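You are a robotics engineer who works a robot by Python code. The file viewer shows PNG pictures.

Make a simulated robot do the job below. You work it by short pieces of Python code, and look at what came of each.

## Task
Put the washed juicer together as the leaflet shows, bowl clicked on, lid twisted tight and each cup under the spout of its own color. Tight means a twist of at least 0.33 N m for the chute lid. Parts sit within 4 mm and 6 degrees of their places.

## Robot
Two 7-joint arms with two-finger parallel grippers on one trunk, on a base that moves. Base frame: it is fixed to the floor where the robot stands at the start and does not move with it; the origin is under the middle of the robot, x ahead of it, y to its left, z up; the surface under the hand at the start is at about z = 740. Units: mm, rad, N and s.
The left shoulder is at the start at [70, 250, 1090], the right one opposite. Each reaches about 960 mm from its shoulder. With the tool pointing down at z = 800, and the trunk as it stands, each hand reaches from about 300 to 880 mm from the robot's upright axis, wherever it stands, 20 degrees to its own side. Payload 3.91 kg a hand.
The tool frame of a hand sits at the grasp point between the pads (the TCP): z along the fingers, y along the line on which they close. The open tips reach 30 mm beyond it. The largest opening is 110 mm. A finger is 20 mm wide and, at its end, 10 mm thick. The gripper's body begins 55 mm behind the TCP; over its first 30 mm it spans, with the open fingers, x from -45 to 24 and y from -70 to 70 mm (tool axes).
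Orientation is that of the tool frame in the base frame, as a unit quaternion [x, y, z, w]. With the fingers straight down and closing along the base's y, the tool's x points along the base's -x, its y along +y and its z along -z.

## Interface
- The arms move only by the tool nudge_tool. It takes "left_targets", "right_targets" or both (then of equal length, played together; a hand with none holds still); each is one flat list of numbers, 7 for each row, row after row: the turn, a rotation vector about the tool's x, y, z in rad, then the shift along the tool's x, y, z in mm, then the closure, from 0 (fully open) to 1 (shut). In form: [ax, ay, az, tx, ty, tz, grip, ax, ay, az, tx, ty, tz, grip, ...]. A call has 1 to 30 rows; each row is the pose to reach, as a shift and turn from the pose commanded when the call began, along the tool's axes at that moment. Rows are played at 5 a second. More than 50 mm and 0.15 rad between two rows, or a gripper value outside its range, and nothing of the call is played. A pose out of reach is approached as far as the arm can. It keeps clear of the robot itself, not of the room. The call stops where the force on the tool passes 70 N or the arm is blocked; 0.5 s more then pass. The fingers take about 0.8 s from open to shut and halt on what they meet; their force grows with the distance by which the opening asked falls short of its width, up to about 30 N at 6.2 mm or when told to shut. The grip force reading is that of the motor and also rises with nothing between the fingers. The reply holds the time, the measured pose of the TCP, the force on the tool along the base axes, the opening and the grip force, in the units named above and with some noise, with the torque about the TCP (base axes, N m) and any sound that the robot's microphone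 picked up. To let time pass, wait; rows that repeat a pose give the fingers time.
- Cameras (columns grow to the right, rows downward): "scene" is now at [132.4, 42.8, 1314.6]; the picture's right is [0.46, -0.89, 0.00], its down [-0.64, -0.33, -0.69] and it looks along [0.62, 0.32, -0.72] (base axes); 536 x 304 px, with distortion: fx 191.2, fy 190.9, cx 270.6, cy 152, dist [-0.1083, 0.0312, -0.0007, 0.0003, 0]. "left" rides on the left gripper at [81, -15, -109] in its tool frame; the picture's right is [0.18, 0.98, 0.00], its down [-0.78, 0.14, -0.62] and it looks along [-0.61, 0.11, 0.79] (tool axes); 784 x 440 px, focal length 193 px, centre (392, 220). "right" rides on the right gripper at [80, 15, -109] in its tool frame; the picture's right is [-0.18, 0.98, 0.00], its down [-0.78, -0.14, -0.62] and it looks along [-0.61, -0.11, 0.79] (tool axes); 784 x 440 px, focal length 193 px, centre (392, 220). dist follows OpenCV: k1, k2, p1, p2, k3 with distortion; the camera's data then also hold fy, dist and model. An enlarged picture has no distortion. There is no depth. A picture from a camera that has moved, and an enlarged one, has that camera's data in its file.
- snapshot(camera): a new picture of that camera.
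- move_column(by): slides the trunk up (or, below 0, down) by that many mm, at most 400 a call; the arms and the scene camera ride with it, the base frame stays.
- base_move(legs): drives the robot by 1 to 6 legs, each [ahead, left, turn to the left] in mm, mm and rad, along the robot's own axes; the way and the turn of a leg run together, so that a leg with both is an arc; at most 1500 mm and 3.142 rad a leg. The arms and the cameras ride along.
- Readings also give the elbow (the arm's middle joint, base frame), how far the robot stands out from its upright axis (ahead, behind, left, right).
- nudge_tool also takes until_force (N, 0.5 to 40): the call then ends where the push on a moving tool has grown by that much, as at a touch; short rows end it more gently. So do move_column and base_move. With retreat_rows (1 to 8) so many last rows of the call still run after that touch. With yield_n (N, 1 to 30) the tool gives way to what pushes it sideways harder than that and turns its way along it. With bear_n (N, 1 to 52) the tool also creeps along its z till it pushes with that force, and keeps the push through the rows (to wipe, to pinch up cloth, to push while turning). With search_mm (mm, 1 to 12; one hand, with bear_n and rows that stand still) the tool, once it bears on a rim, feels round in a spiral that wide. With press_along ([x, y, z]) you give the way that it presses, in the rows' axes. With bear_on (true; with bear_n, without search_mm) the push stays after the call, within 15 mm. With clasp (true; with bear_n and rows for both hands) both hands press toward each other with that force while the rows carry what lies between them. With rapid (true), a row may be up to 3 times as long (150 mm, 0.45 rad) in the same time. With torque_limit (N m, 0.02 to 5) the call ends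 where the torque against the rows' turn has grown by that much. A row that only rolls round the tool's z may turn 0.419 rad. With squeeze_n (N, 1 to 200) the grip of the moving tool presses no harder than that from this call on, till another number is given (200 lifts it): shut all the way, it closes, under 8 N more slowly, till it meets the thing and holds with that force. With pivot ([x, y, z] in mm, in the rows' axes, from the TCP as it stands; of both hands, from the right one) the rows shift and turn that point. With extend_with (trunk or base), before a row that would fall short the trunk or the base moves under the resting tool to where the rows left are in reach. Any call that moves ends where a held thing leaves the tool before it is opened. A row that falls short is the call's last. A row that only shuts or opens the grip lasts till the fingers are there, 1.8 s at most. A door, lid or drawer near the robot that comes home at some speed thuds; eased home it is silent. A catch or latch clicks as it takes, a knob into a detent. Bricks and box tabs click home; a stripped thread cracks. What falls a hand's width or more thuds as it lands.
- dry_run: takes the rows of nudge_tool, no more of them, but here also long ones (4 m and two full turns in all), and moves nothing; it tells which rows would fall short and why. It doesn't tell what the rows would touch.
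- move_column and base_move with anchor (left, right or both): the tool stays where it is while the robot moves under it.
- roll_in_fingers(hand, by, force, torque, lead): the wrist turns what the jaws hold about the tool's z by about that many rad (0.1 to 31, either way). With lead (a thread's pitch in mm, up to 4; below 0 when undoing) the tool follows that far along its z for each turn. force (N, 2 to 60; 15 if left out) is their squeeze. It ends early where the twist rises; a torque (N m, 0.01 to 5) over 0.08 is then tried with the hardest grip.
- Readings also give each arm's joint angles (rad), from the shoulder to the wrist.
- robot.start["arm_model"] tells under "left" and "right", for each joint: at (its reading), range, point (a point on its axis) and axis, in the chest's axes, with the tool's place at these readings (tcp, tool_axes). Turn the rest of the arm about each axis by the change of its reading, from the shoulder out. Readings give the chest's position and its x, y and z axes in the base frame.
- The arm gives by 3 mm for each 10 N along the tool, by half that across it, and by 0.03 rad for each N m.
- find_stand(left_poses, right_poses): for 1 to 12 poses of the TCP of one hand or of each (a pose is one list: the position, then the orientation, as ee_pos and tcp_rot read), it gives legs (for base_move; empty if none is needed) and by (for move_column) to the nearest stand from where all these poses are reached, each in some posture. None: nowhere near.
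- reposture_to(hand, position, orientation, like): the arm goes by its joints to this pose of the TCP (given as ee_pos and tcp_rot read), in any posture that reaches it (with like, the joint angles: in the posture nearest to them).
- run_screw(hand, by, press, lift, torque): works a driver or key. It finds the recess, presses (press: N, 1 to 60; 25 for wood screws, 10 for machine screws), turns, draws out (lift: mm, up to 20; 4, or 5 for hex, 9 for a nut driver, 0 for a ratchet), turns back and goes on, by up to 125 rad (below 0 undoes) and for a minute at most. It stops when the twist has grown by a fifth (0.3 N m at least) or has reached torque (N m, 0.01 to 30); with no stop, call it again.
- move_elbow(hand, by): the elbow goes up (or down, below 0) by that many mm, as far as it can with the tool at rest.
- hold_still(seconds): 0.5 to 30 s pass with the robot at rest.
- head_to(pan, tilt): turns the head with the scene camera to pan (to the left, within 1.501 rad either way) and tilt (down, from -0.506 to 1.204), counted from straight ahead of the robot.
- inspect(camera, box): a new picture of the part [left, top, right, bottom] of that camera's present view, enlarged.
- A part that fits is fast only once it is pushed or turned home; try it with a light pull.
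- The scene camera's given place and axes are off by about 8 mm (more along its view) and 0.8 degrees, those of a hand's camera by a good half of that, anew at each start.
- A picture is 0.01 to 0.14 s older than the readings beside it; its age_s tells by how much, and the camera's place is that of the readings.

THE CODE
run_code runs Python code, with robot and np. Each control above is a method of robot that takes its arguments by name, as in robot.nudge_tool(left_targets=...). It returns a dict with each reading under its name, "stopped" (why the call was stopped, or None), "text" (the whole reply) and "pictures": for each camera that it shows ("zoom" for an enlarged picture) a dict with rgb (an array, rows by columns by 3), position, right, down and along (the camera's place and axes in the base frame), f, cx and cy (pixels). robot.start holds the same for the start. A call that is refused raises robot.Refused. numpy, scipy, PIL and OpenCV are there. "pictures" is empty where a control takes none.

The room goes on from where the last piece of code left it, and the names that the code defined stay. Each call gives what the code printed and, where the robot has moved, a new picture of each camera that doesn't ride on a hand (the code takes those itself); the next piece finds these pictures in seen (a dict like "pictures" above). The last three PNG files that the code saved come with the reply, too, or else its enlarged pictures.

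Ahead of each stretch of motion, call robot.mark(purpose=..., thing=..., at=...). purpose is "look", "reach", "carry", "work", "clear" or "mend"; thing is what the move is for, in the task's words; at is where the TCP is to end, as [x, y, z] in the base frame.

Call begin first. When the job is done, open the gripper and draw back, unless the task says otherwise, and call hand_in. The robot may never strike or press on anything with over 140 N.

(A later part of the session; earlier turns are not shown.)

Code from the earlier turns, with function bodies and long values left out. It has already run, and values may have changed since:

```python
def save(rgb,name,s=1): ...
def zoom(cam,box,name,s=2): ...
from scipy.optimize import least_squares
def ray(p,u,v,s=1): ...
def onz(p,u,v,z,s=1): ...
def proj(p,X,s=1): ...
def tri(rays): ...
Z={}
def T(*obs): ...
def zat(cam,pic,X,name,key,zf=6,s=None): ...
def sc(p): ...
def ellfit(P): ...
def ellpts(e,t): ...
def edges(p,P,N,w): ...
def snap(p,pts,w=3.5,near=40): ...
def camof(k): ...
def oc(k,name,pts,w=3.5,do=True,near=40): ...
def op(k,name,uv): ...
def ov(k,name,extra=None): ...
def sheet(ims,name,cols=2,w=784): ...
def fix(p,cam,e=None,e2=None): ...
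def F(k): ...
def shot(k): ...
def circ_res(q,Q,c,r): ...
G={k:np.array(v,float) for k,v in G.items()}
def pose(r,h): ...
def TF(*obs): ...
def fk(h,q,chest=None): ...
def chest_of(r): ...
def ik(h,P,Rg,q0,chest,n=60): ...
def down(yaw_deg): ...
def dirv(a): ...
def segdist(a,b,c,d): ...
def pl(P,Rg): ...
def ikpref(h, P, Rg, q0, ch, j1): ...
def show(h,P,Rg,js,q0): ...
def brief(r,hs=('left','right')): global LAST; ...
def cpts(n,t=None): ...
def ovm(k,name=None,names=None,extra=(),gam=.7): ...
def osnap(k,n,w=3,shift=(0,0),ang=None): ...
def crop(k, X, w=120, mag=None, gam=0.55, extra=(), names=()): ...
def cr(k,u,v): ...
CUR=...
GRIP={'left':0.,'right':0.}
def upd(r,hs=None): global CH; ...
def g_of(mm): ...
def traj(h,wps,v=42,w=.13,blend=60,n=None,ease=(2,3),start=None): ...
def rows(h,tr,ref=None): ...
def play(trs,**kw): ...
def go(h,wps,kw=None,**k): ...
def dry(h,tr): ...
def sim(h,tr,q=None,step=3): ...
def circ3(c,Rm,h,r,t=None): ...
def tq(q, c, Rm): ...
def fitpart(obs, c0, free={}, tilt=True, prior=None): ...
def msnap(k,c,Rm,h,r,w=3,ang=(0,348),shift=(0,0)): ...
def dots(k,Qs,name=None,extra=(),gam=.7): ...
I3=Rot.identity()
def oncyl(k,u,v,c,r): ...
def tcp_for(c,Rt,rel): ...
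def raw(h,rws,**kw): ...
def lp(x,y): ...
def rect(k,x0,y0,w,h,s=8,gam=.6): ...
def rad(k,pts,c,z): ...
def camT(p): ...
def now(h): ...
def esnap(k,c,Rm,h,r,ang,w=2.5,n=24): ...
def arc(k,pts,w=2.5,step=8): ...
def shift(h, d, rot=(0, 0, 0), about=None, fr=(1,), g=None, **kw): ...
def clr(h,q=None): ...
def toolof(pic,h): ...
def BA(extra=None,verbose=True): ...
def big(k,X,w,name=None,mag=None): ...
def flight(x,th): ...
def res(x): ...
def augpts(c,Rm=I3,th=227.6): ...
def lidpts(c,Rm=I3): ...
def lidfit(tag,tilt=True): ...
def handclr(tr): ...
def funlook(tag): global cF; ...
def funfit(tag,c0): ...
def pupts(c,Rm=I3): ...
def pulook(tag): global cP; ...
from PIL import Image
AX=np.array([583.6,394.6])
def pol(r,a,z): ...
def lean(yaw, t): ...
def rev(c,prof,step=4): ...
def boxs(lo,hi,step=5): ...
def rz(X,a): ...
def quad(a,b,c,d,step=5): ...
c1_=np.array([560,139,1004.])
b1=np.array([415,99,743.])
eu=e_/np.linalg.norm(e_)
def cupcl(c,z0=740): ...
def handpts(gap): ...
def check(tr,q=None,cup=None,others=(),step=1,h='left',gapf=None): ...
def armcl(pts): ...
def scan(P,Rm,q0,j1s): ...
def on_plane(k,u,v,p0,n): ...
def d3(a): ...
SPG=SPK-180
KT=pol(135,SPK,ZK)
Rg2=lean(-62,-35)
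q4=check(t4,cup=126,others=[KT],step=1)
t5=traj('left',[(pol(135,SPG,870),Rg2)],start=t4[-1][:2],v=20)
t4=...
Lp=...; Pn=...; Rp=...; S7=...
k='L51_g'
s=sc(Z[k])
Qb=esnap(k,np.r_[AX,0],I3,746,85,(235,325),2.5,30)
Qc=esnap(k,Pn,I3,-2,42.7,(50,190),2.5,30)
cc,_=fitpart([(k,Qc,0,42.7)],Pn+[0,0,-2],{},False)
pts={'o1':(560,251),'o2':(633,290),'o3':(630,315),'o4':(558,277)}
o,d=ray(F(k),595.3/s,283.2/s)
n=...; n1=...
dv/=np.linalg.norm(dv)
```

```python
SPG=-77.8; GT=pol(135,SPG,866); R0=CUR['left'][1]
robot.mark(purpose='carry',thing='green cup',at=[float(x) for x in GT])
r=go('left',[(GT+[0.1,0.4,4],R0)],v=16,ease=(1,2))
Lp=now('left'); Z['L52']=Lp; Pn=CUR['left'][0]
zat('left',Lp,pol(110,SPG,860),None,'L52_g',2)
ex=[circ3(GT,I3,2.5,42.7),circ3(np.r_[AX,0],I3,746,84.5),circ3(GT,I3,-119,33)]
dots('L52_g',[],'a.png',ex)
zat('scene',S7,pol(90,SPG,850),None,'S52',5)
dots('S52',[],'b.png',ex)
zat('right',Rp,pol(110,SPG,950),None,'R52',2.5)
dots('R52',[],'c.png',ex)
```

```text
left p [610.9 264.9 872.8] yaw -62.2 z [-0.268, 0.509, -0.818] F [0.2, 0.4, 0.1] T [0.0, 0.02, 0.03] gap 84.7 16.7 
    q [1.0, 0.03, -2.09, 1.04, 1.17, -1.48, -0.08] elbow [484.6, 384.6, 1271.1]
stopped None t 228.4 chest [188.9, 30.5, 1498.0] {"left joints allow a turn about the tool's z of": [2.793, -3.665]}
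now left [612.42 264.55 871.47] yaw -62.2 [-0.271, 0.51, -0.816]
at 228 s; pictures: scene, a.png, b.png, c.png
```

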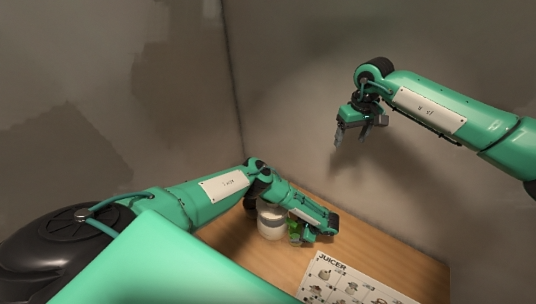

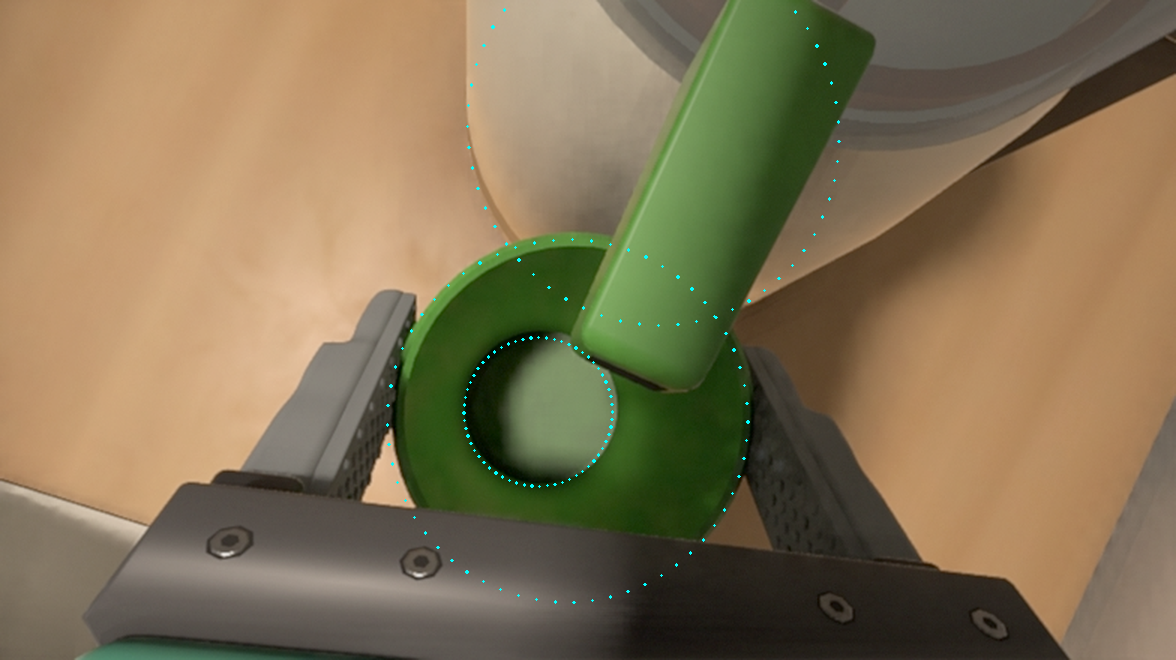

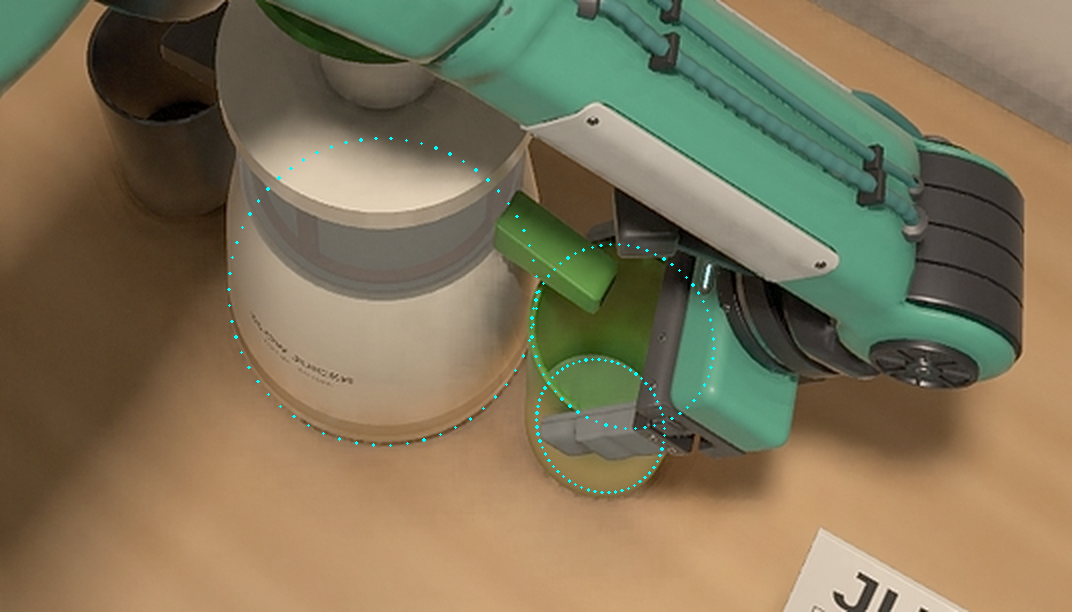

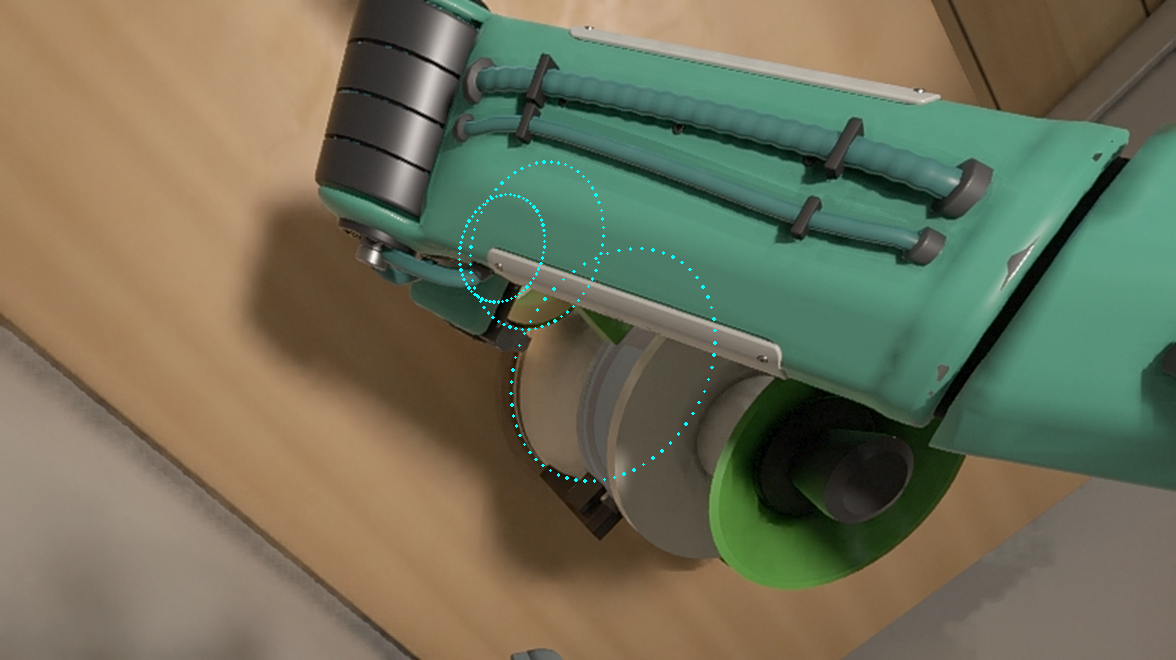

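```python
robot.mark(purpose='carry',thing='green cup',at=[float(x) for x in GT])
P0,R0=CUR['left']
tr=[(P0+np.array([0.3,-1.4,0])*min(1,(i+1)/2)+[0,0,-1.5*(i+1)],R0,1.0) for i in range(7)]
r=play({'left':tr},until_force=2)
Lp=now('left'); Z['L53']=Lp; Pn=CUR['left'][0]
zat('left',Lp,pol(110,SPG,860),None,'L53_g',2)
ex=[circ3(GT,I3,-1.5,42.7),circ3(np.r_[AX,0],I3,746,84.5),circ3(GT,I3,-123,33)]
dots('L53_g',[],'a.png',ex)
zat('scene',S7,pol(90,SPG,850),None,'S53',5)
dots('S53',[],'b.png',ex)
Qc=np.vstack([esnap('L53_g',Pn,I3,-1.5,42.7,(125,190),2.5,20),esnap('L53_g',Pn,I3,-1.5,42.7,(35,50),2.5,5)])
cc,_=fitpart([('L53_g',Qc,0,42.7)],Pn+[0,0,-2],{},False,lambda x:[(x[2]-Pn[2]+1.5)/.5]); print(cc[:2]-GT[:2])
```

```text
left p [612.5 263.7 867.1] yaw -62.3 z [-0.268, 0.508, -0.819] F [-0.1, -0.6, 0.0] T [0.01, 0.02, -0.01] gap 84.7 17.4 
    q [0.99, 0.02, -2.09, 1.02, 1.16, -1.48, -0.09] elbow [485.7, 381.3, 1270.0]
stopped stopped in row 5 (left hand): the force on the tool changed by as much as was asked; the commanded pose now lies on the row's line, as far along as the tool got t 229.8 chest [189.0, 30.5, 1498.0] {"left joints allow a turn about the tool's z of": [2.793, -3.665], 'stopped in row 5 (left hand)': "the force on the tool changed by as much as was asked; the commanded pose now lies on the row's line, as far along as the tool got"}
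now left [612.66 263.41 866.39] yaw -62.2 [-0.27, 0.508, -0.818]
c [612.61 262.94 864.95] +- [0.06 0.16 0.31] tilt mrad [0. 0.] +- [0.01 0.01] {} [0.25]
[0.48 0.29]
at 230 s; pictures: scene, a.png, b.png
```

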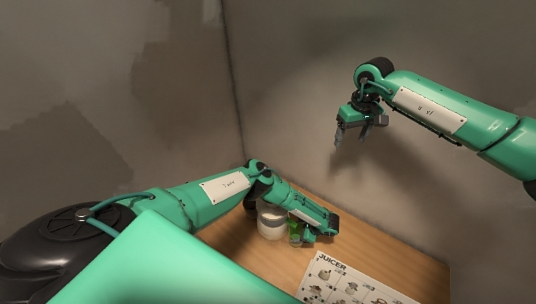

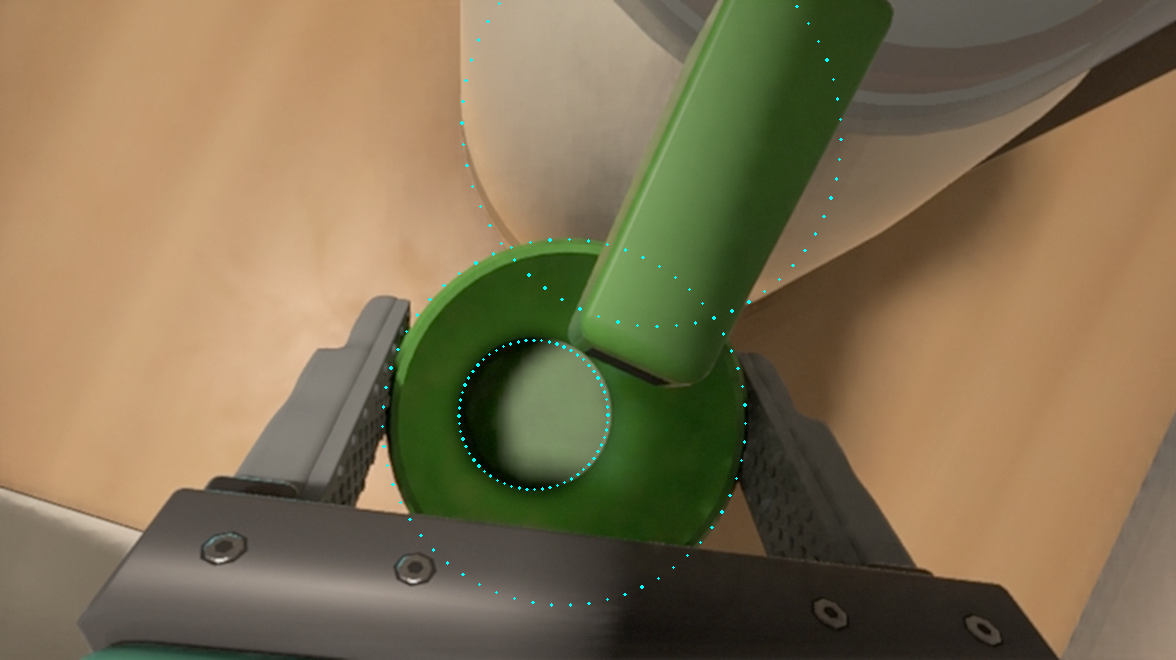

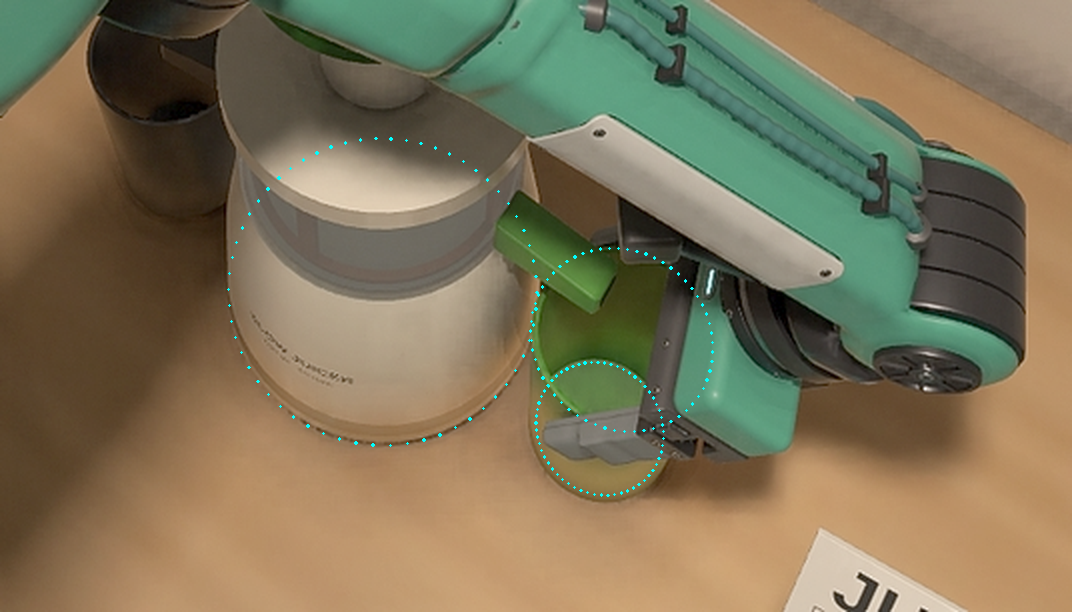

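```python
P0,R0=CUR['left']
end=np.array([695,180,1085.])
gsave=GRIP['left']; GRIP['left']=g_of(106)
t6=traj('left',[(P0-R0.apply([0,0,90]),R0,g_of(106)),(end,lean(-62,-22),0)],blend=[40],v=38)
check(t6,others=[KT,GT],step=1); d=dry('left',t6); GRIP['left']=gsave
if 'every row' in d['text']:
    robot.mark(purpose='clear',thing='green cup',at=[float(x) for x in end])
    r=play({'left':[(P0,R0,g_of(106))]})
    CUR['left']=(P0,R0)
    if r['left_finger_gap']>100:
        r=play({'left':t6})
    Lp=now('left'); Z['L54']=Lp
    zat('left',Lp,pol(60,SPG,900),None,'L54_g',2.2)
    ex=[circ3(GT,I3,-1.5,42.7),circ3(np.r_[AX,0],I3,746,84.5),circ3(np.r_[AX,0],I3,999,74),circ3(np.r_[AX,0],I3,1096,58),circ3(KT,I3,1.2,42.7)]
    dots('L54_g',[],'a.png',ex)
    zat('scene',S7,np.r_[AX,920],None,'S54',4.5)
    dots('S54',[],'b.png',ex)
    zat('right',Rp,np.r_[AX,950],None,'R54',2.5)
    dots('R54',[],'c.png',ex)
```

```text
0 [616 258 875] e0 q[ 1.   0.  -2.1  1.   1.2 -1.5 -0.1] elb[ 491  380 1272] v e286 w39 h187 | juicer h33 a34 leaf h32 a53 cup0 h198 a287 cup1 h9 a86
 1 [622 246 894] e0 q[ 1.   0.  -2.1  1.1  1.2 -1.5 -0.1] elb[ 497  379 1281] v e284 w27 h175 | juicer h41 a48 leaf h32 a55 cup0 h211 a306 cup1 h10 a107
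 2 [631 230 921] e0 q[ 1.1 -0.  -2.   1.1  1.2 -1.6 -0.1] elb[ 507  376 1295] v e279 w9 h157 | juicer h45 a70 leaf h33 a64 cup0 h232 a335 cup1 h31 a140
 3 [641 217 950] e0 q[ 1.1 -0.  -2.   1.1  1.2 -1.6 -0.1] elb[ 516  374 1309] v e276 w-6 h142 | juicer h59 a91 leaf h36 a81 cup0 h255 a362 cup1 h60 a173
 4 [653 207 980] e0 q[ 1.1  0.  -2.   1.2  1.3 -1.6 -0. ] elb[ 522  387 1327] v e287 w-7 h132 | juicer h82 a109 leaf h41 a107 cup0 h277 a385 cup1 h90 a207
 5 [ 665  200 1010] e0 q[ 1.2  0.  -1.9  1.3  1.3 -1.6 -0. ] elb[ 527  395 1344] v e295 w-10 h128 | juicer h108 a127 leaf h47 a135 cup0 h301 a407 cup1 h121 a241
 6 [ 677  192 1040] e0 q[ 1.2  0.  -1.9  1.3  1.3 -1.6 -0. ] elb[ 531  402 1360] v e301 w-12 h124 | juicer h132 a146 leaf h63 a165 cup0 h326 a427 cup1 h153 a275
 7 [ 686  186 1062] e0 q[ 1.3  0.  -1.9  1.3  1.3 -1.6 -0. ] elb[ 534  407 1372] v e304 w-14 h122 | juicer h148 a161 leaf h74 a189 cup0 h346 a443 cup1 h177 a300
 8 [ 692  182 1077] e0 q[ 1.3  0.1 -1.8  1.3  1.3 -1.6 -0. ] elb[ 536  409 1379] v e307 w-15 h120 | juicer h159 a171 leaf h85 a204 cup0 h359 a452 cup1 h193 a316
 9 [ 695  180 1085] e0 q[ 1.3  0.1 -1.8  1.3  1.3 -1.6 -0. ] elb[ 537  410 1383] v e307 w-15 h119 | juicer h165 a176 leaf h91 a212 cup0 h366 a457 cup1 h201 a325
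10 rows; every row is in reach
left p [613.  263.2 867.1] yaw -62.3 z [-0.27, 0.508, -0.818] F [0.5, 0.4, 0.4] T [-0.03, -0.01, -0.01] gap 105.8 0.0 
    q [0.99, 0.02, -2.08, 1.02, 1.16, -1.48, -0.09] elbow [485.0, 381.6, 1266.4]
stopped None t 230.4 chest [189.0, 30.4, 1498.0] {'left_mean force': [-0.1, 0.25, 0.09], 'right_mean force': [-0.17, -0.52, -0.26], "left joints allow a turn about the tool's z of": [2.793, -3.665]}
left p [ 693.7  182.8 1085.5] yaw -62.2 z [-0.176, 0.331, -0.927] F [0.8, -0.3, 0.2] T [-0.04, 0.0, 0.0] gap 108.8 0.1 
    q [1.28, 0.06, -1.82, 1.36, 1.32, -1.65, -0.03] elbow [532.8, 411.8, 1380.5]
stopped None t 233.0 chest [188.4, 31.2, 1499.0] {"left joints allow a turn about the tool's z of": [2.967, -3.142]}
now left [ 694.64  181.3  1084.57] yaw -62.0 [-0.179, 0.33, -0.927]
at 233 s; pictures: scene, a.png, b.png, c.png
```

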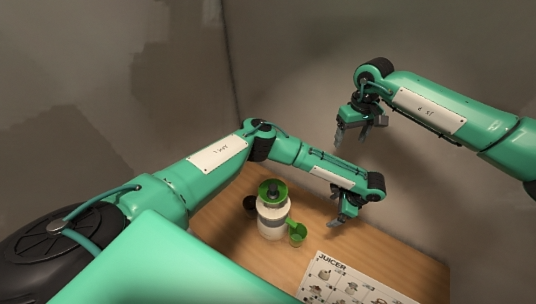

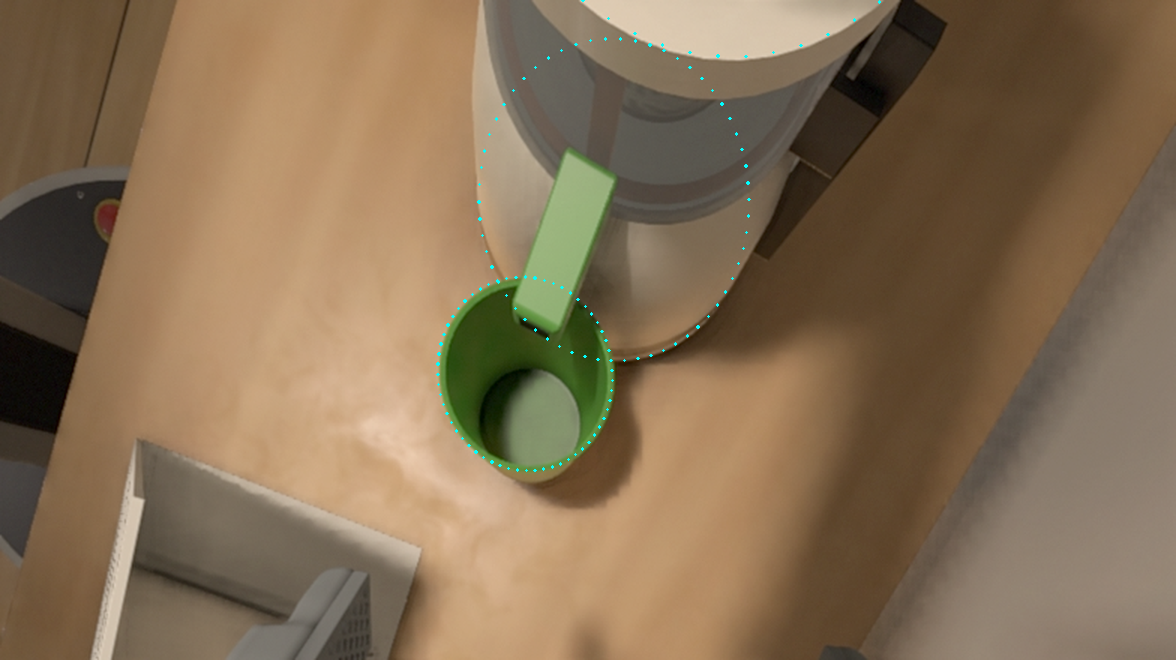

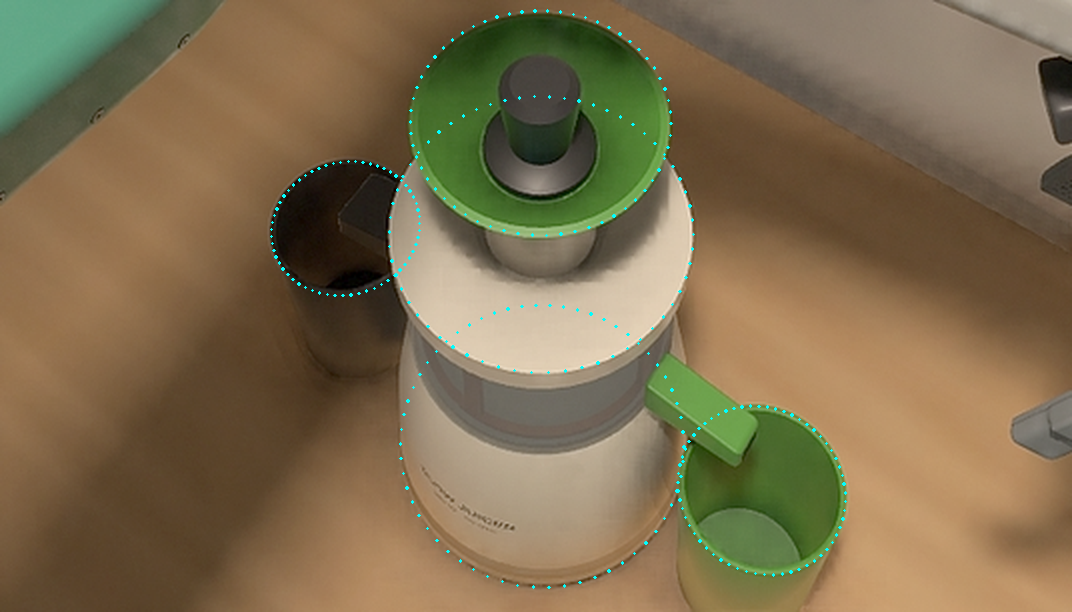

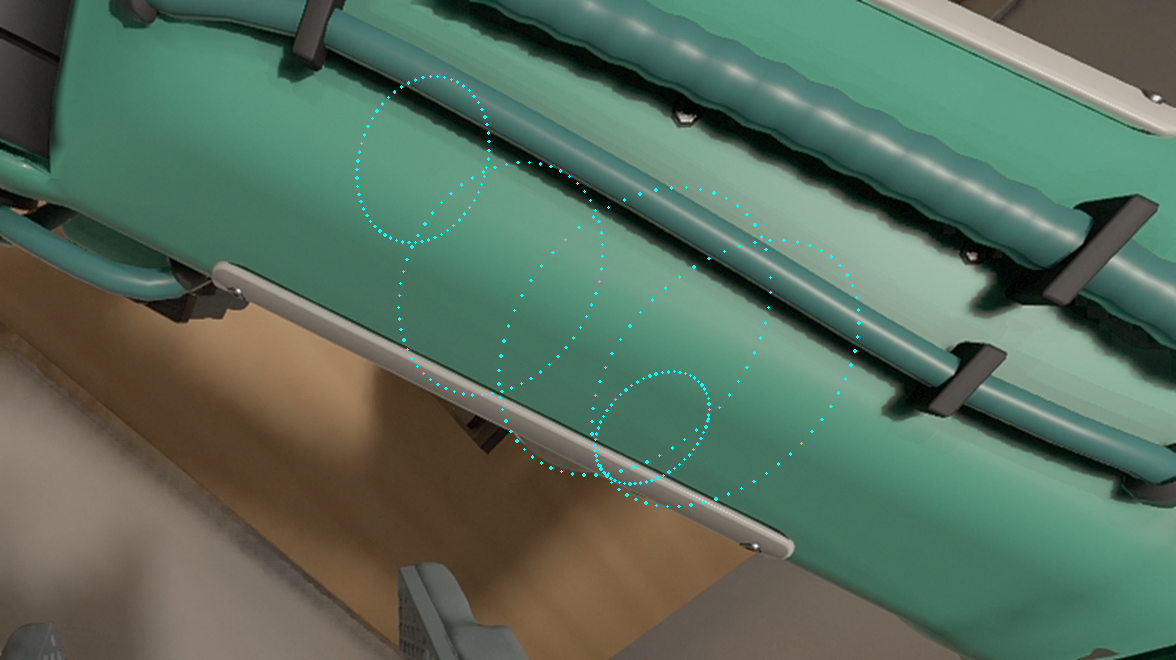

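```python
Qk=esnap('S54',KT,I3,1.2,42.7,(50,170),2.5,30); Qg=esnap('S54',GT,I3,-1.5,42.7,(230,390),2.5,30); Ql=esnap('S54',np.r_[AX,0],I3,999,74,(100,330),2.5,50)
ck,_=fitpart([('S54',Qk,0,42.7)],KT,{},False,lambda x:[(x[2]-864.5)/.3])
cg,_=fitpart([('S54',Qg,0,42.7),('L54_g',esnap('L54_g',GT,I3,-1.5,42.7,(130,200),2.5,20),0,42.7)],GT,{},False,lambda x:[(x[2]-864.5)/.3])
cl,_=fitpart([('S54',Ql,0,74)],np.r_[AX,999],{},False)
for c_ in (ck,cg):
    e=c_[:2]-AX; print(np.linalg.norm(e).round(1),np.degrees(np.arctan2(e[1],e[0])).round(1))
# rectify the leaflet's top view
import cv2
e1=eu; n_=np.cross(c1_-b1,eu); n_/=np.linalg.norm(n_); e2=np.cross(n_,e1); e2=e2 if e2[2]<0 else -e2
for k,nm in (('S_above','a.png'),('R_above','b.png')):
    q=F(k); H,W=Z[k]['rgb'].shape[:2]
    uc,vc=((520,355) if k[0]=='S' else (540,365)); s=sc(Z[k]); o,d=ray(q,uc/s,vc/s); C=o+d*((c1_-o)@n_)/(d@n_)
    uu,vv=np.meshgrid(np.arange(1200)-600,np.arange(600)-300); X=C+(uu[...,None]*e1+vv[...,None]*e2)/7.
    m=proj(q,X.reshape(-1,3)).reshape(600,1200,2).astype(np.float32)
    im=cv2.remap(Z[k]['rgb'],m[...,0]-.5,m[...,1]-.5,cv2.INTER_CUBIC); Image.fromarray((255*(im/255.)**.6).astype(np.uint8)).save(nm)
zat('scene',S7,np.r_[AX,880],'c.png','S55',3.5)
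```

```text
c [555.08 527.92 864.5 ] +- [0.27 0.27 0.3 ] tilt mrad [-0.  0.] +- [0.01 0.01] {} [0.09]
c [612.4  262.89 862.34] +- [0.13 0.22 0.48] tilt mrad [-0.  0.] +- [0.01 0.01] {} [1.16, 0.23]
c [582.8 394.2 999.8] +- [0.55 0.59 1.74] tilt mrad [0. 0.] +- [0.01 0.01] {} [0.23]
136.3 102.1
134.8 -77.7
at 233 s; pictures: a.png, b.png, c.png
```

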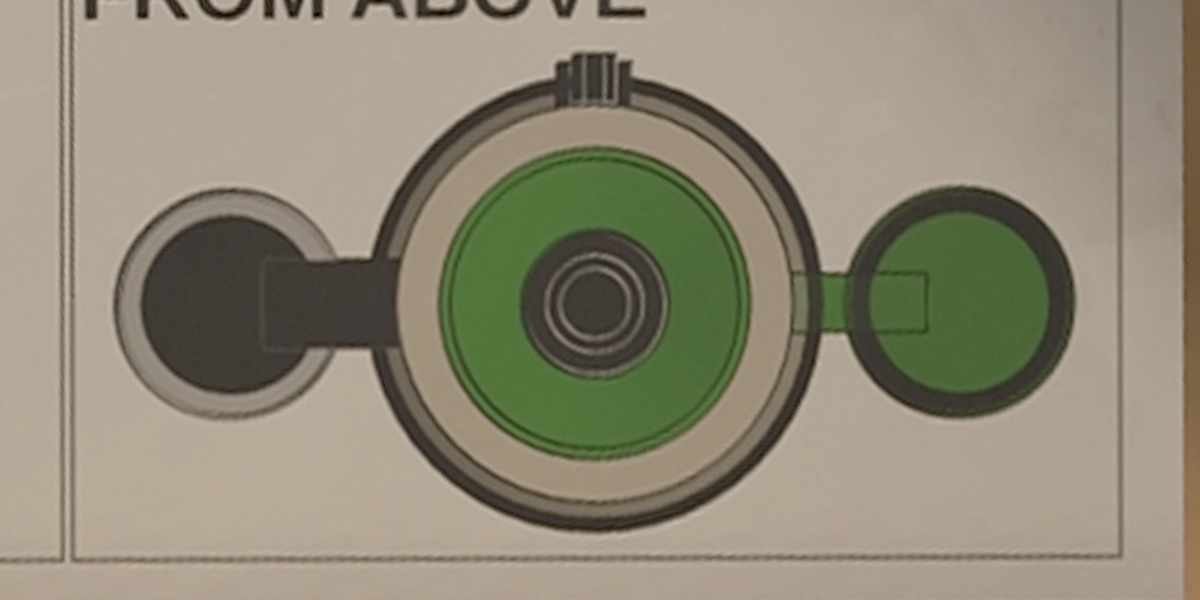

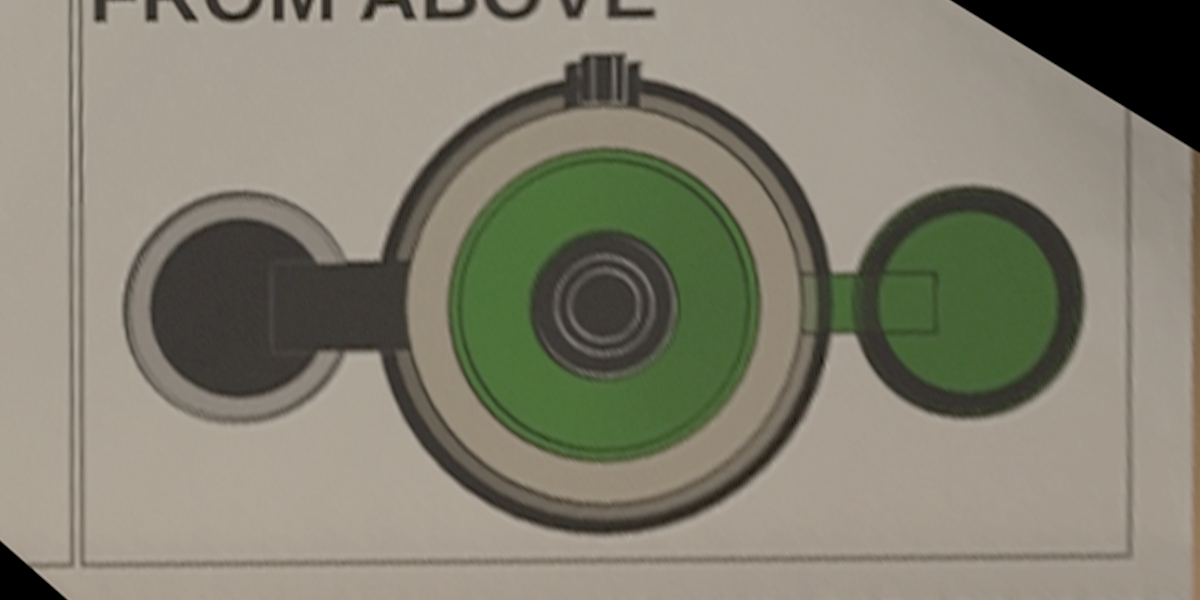

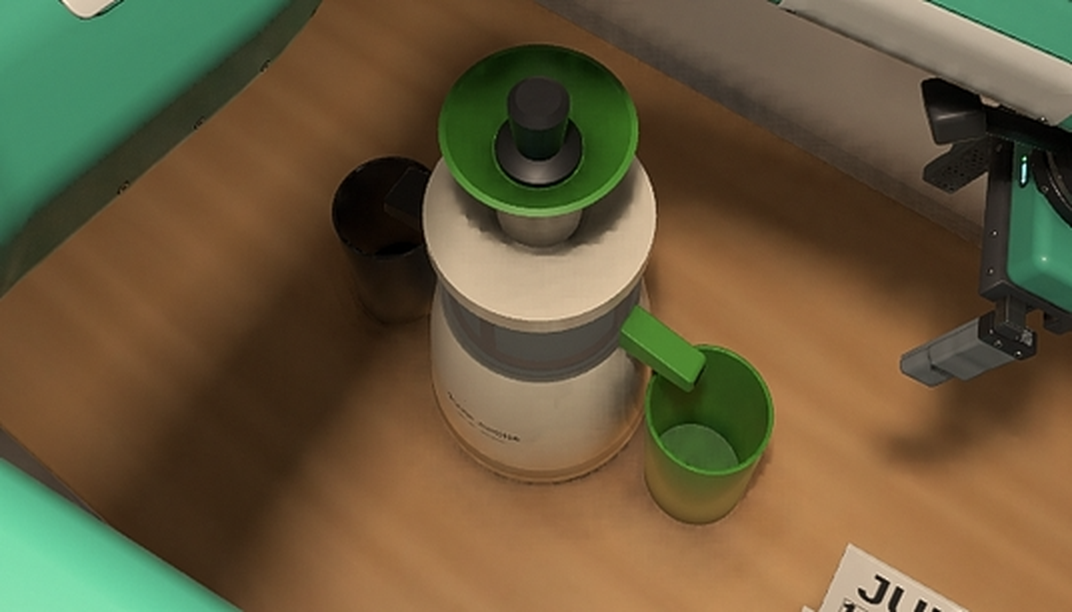

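```python
from scipy.ndimage import map_coordinates
import matplotlib
res={}
for nm,off in (('a.png',(0,0)),('b.png',(9,2))):
    im=np.asarray(Image.open(nm)).astype(float); g=im.mean(2)
    def prof(c,a0,a1,r0,r1):
        t=np.radians(np.linspace(a0,a1,40))[:,None]; r=np.arange(r0,r1,.5)[None]
        return r[0],map_coordinates(g,[c[1]-r*np.sin(t),c[0]+r*np.cos(t)],order=1)
    def fitc(c,r,angs,mode):
        c=np.array(c,float)+off
        for it in range(3):
            P=[]
            for a0,a1 in angs:
                rr,pr=prof(c,a0,a1,r-7,r+7); t=np.radians(np.linspace(a0,a1,40))
                from scipy.ndimage import gaussian_filter1d as gf
                pr=gf(pr,2,axis=1); j=pr.argmin(1) if mode=='min' else np.gradient(pr,axis=1).argmax(1)
                P.append(np.c_[c[0]+rr[j]*np.cos(t),c[1]-rr[j]*np.sin(t)])
            P=np.vstack(P); s=least_squares(lambda x:np.linalg.norm(P-x[:2],axis=1)-x[2],np.r_[c,r],loss='soft_l1'); c,r=s.x[:2],s.x[2]
        return np.r_[c,r]
    print(nm)
    for n,c,r,a,m in (('kcup min',(229,303),113,[(40,320)],'min'),('kcup out',(229,303),115,[(40,320)],'grad'),('gcup out',(961,301),115,[(-140,140)],'grad'),('lid min',(595,303),197,[(20,70),(110,160),(200,340)],'min'),('funnel out',(595,303),156,[(0,360)],'grad'),('base out',(595,303),228,[(20,70),(110,160),(200,340)],'grad')):
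        print(n,fitc(c,r,a,m))
# real radii from two views
Ql=esnap('S54',np.r_[AX,0],I3,999,74,(100,330),2.5,50); Ql2=esnap('L54_g',np.r_[AX,0],I3,999,74,(250,340),2.5,30)
fitpart([('S54',Ql,0,'r'),('L54_g',Ql2,0,'r')],np.r_[AX,999],{'r':74},False)
print(G['lid.disc'],G['fun.top'],G['gcup.top'])
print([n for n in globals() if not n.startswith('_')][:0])
```

```text
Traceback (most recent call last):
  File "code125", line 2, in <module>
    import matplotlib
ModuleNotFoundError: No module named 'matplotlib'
at 233 s; pictures: none, as the robot has not moved
```

```python
from scipy.ndimage import map_coordinates, gaussian_filter1d as gf1
for nm,off in (('a.png',(0,0)),('b.png',(9,2))):
    im=np.asarray(Image.open(nm)).astype(float); g_=im.mean(2)
    def prof_(c,a0,a1,r0,r1):
        t=np.radians(np.linspace(a0,a1,40))[:,None]; r=np.arange(r0,r1,.5)[None]
        return r[0],map_coordinates(g_,[c[1]-r*np.sin(t),c[0]+r*np.cos(t)],order=1)
    def fitc_(c,r,angs,mode):
        c=np.array(c,float)+off
        for it in range(3):
            P=[]
            for a0,a1 in angs:
                rr,pr=prof_(c,a0,a1,r-7,r+7); t=np.radians(np.linspace(a0,a1,40))
                pr=gf1(pr,2,axis=1); j=pr.argmin(1) if mode=='min' else np.gradient(pr,axis=1).argmax(1)
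                P.append(np.c_[c[0]+rr[j]*np.cos(t),c[1]-rr[j]*np.sin(t)])
            P=np.vstack(P); s=least_squares(lambda x:np.linalg.norm(P-x[:2],axis=1)-x[2],np.r_[c,r],loss='soft_l1'); c,r=s.x[:2],s.x[2]
        return np.r_[c,r]
    print(nm)
    for n,c,r,a,m in (('kcup min',(229,303),113,[(40,320)],'min'),('kcup out',(229,303),115,[(40,320)],'grad'),('gcup out',(961,301),115,[(-140,140)],'grad'),('lid min',(595,303),197,[(20,70),(110,160),(200,340)],'min'),('funnel out',(595,303),156,[(0,360)],'grad'),('base out',(595,303),228,[(20,70),(110,160),(200,340)],'grad')):
        print(n,fitc_(c,r,a,m))
Ql=esnap('S54',np.r_[AX,0],I3,999,74,(100,330),2.5,50); Ql2=esnap('L54_g',np.r_[AX,0],I3,999,74,(250,340),2.5,30)
fitpart([('S54',Ql,0,'r'),('L54_g',Ql2,0,'r')],np.r_[AX,999],{'r':74},False)
print(G['lid.disc'],G['fun.top'],G['gcup.top'])
```

```text
a.png
kcup min [229.41 304.05 113.18]
kcup out [229.45 304.41 116.48]
gcup out [959.13 302.12 116.2 ]
lid min [594.18 303.62 199.39]
funnel out [594.57 303.51 157.05]
base out [594.98 303.54 228.64]
b.png
kcup min [238.73 307.28 112.95]
kcup out [239.01 307.46 116.6 ]
gcup out [968.1  302.08 115.94]
lid min [603.53 305.31 200.06]
funnel out [603.94 305.12 157.17]
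base out [604.87 305.15 228.51]
c [583.59 395.01 997.55] +- [0.09 0.21 0.41] tilt mrad [0. 0.] +- [0.01 0.01] {'r': (np.float64(74.2), np.float64(0.1))} [0.23, 0.12]
[755.41  74.09] [784.76  57.98] [864.49  42.89]
at 233 s; pictures: none, as the robot has not moved
```

Request:
hand_in()

```text
Handed in.
```

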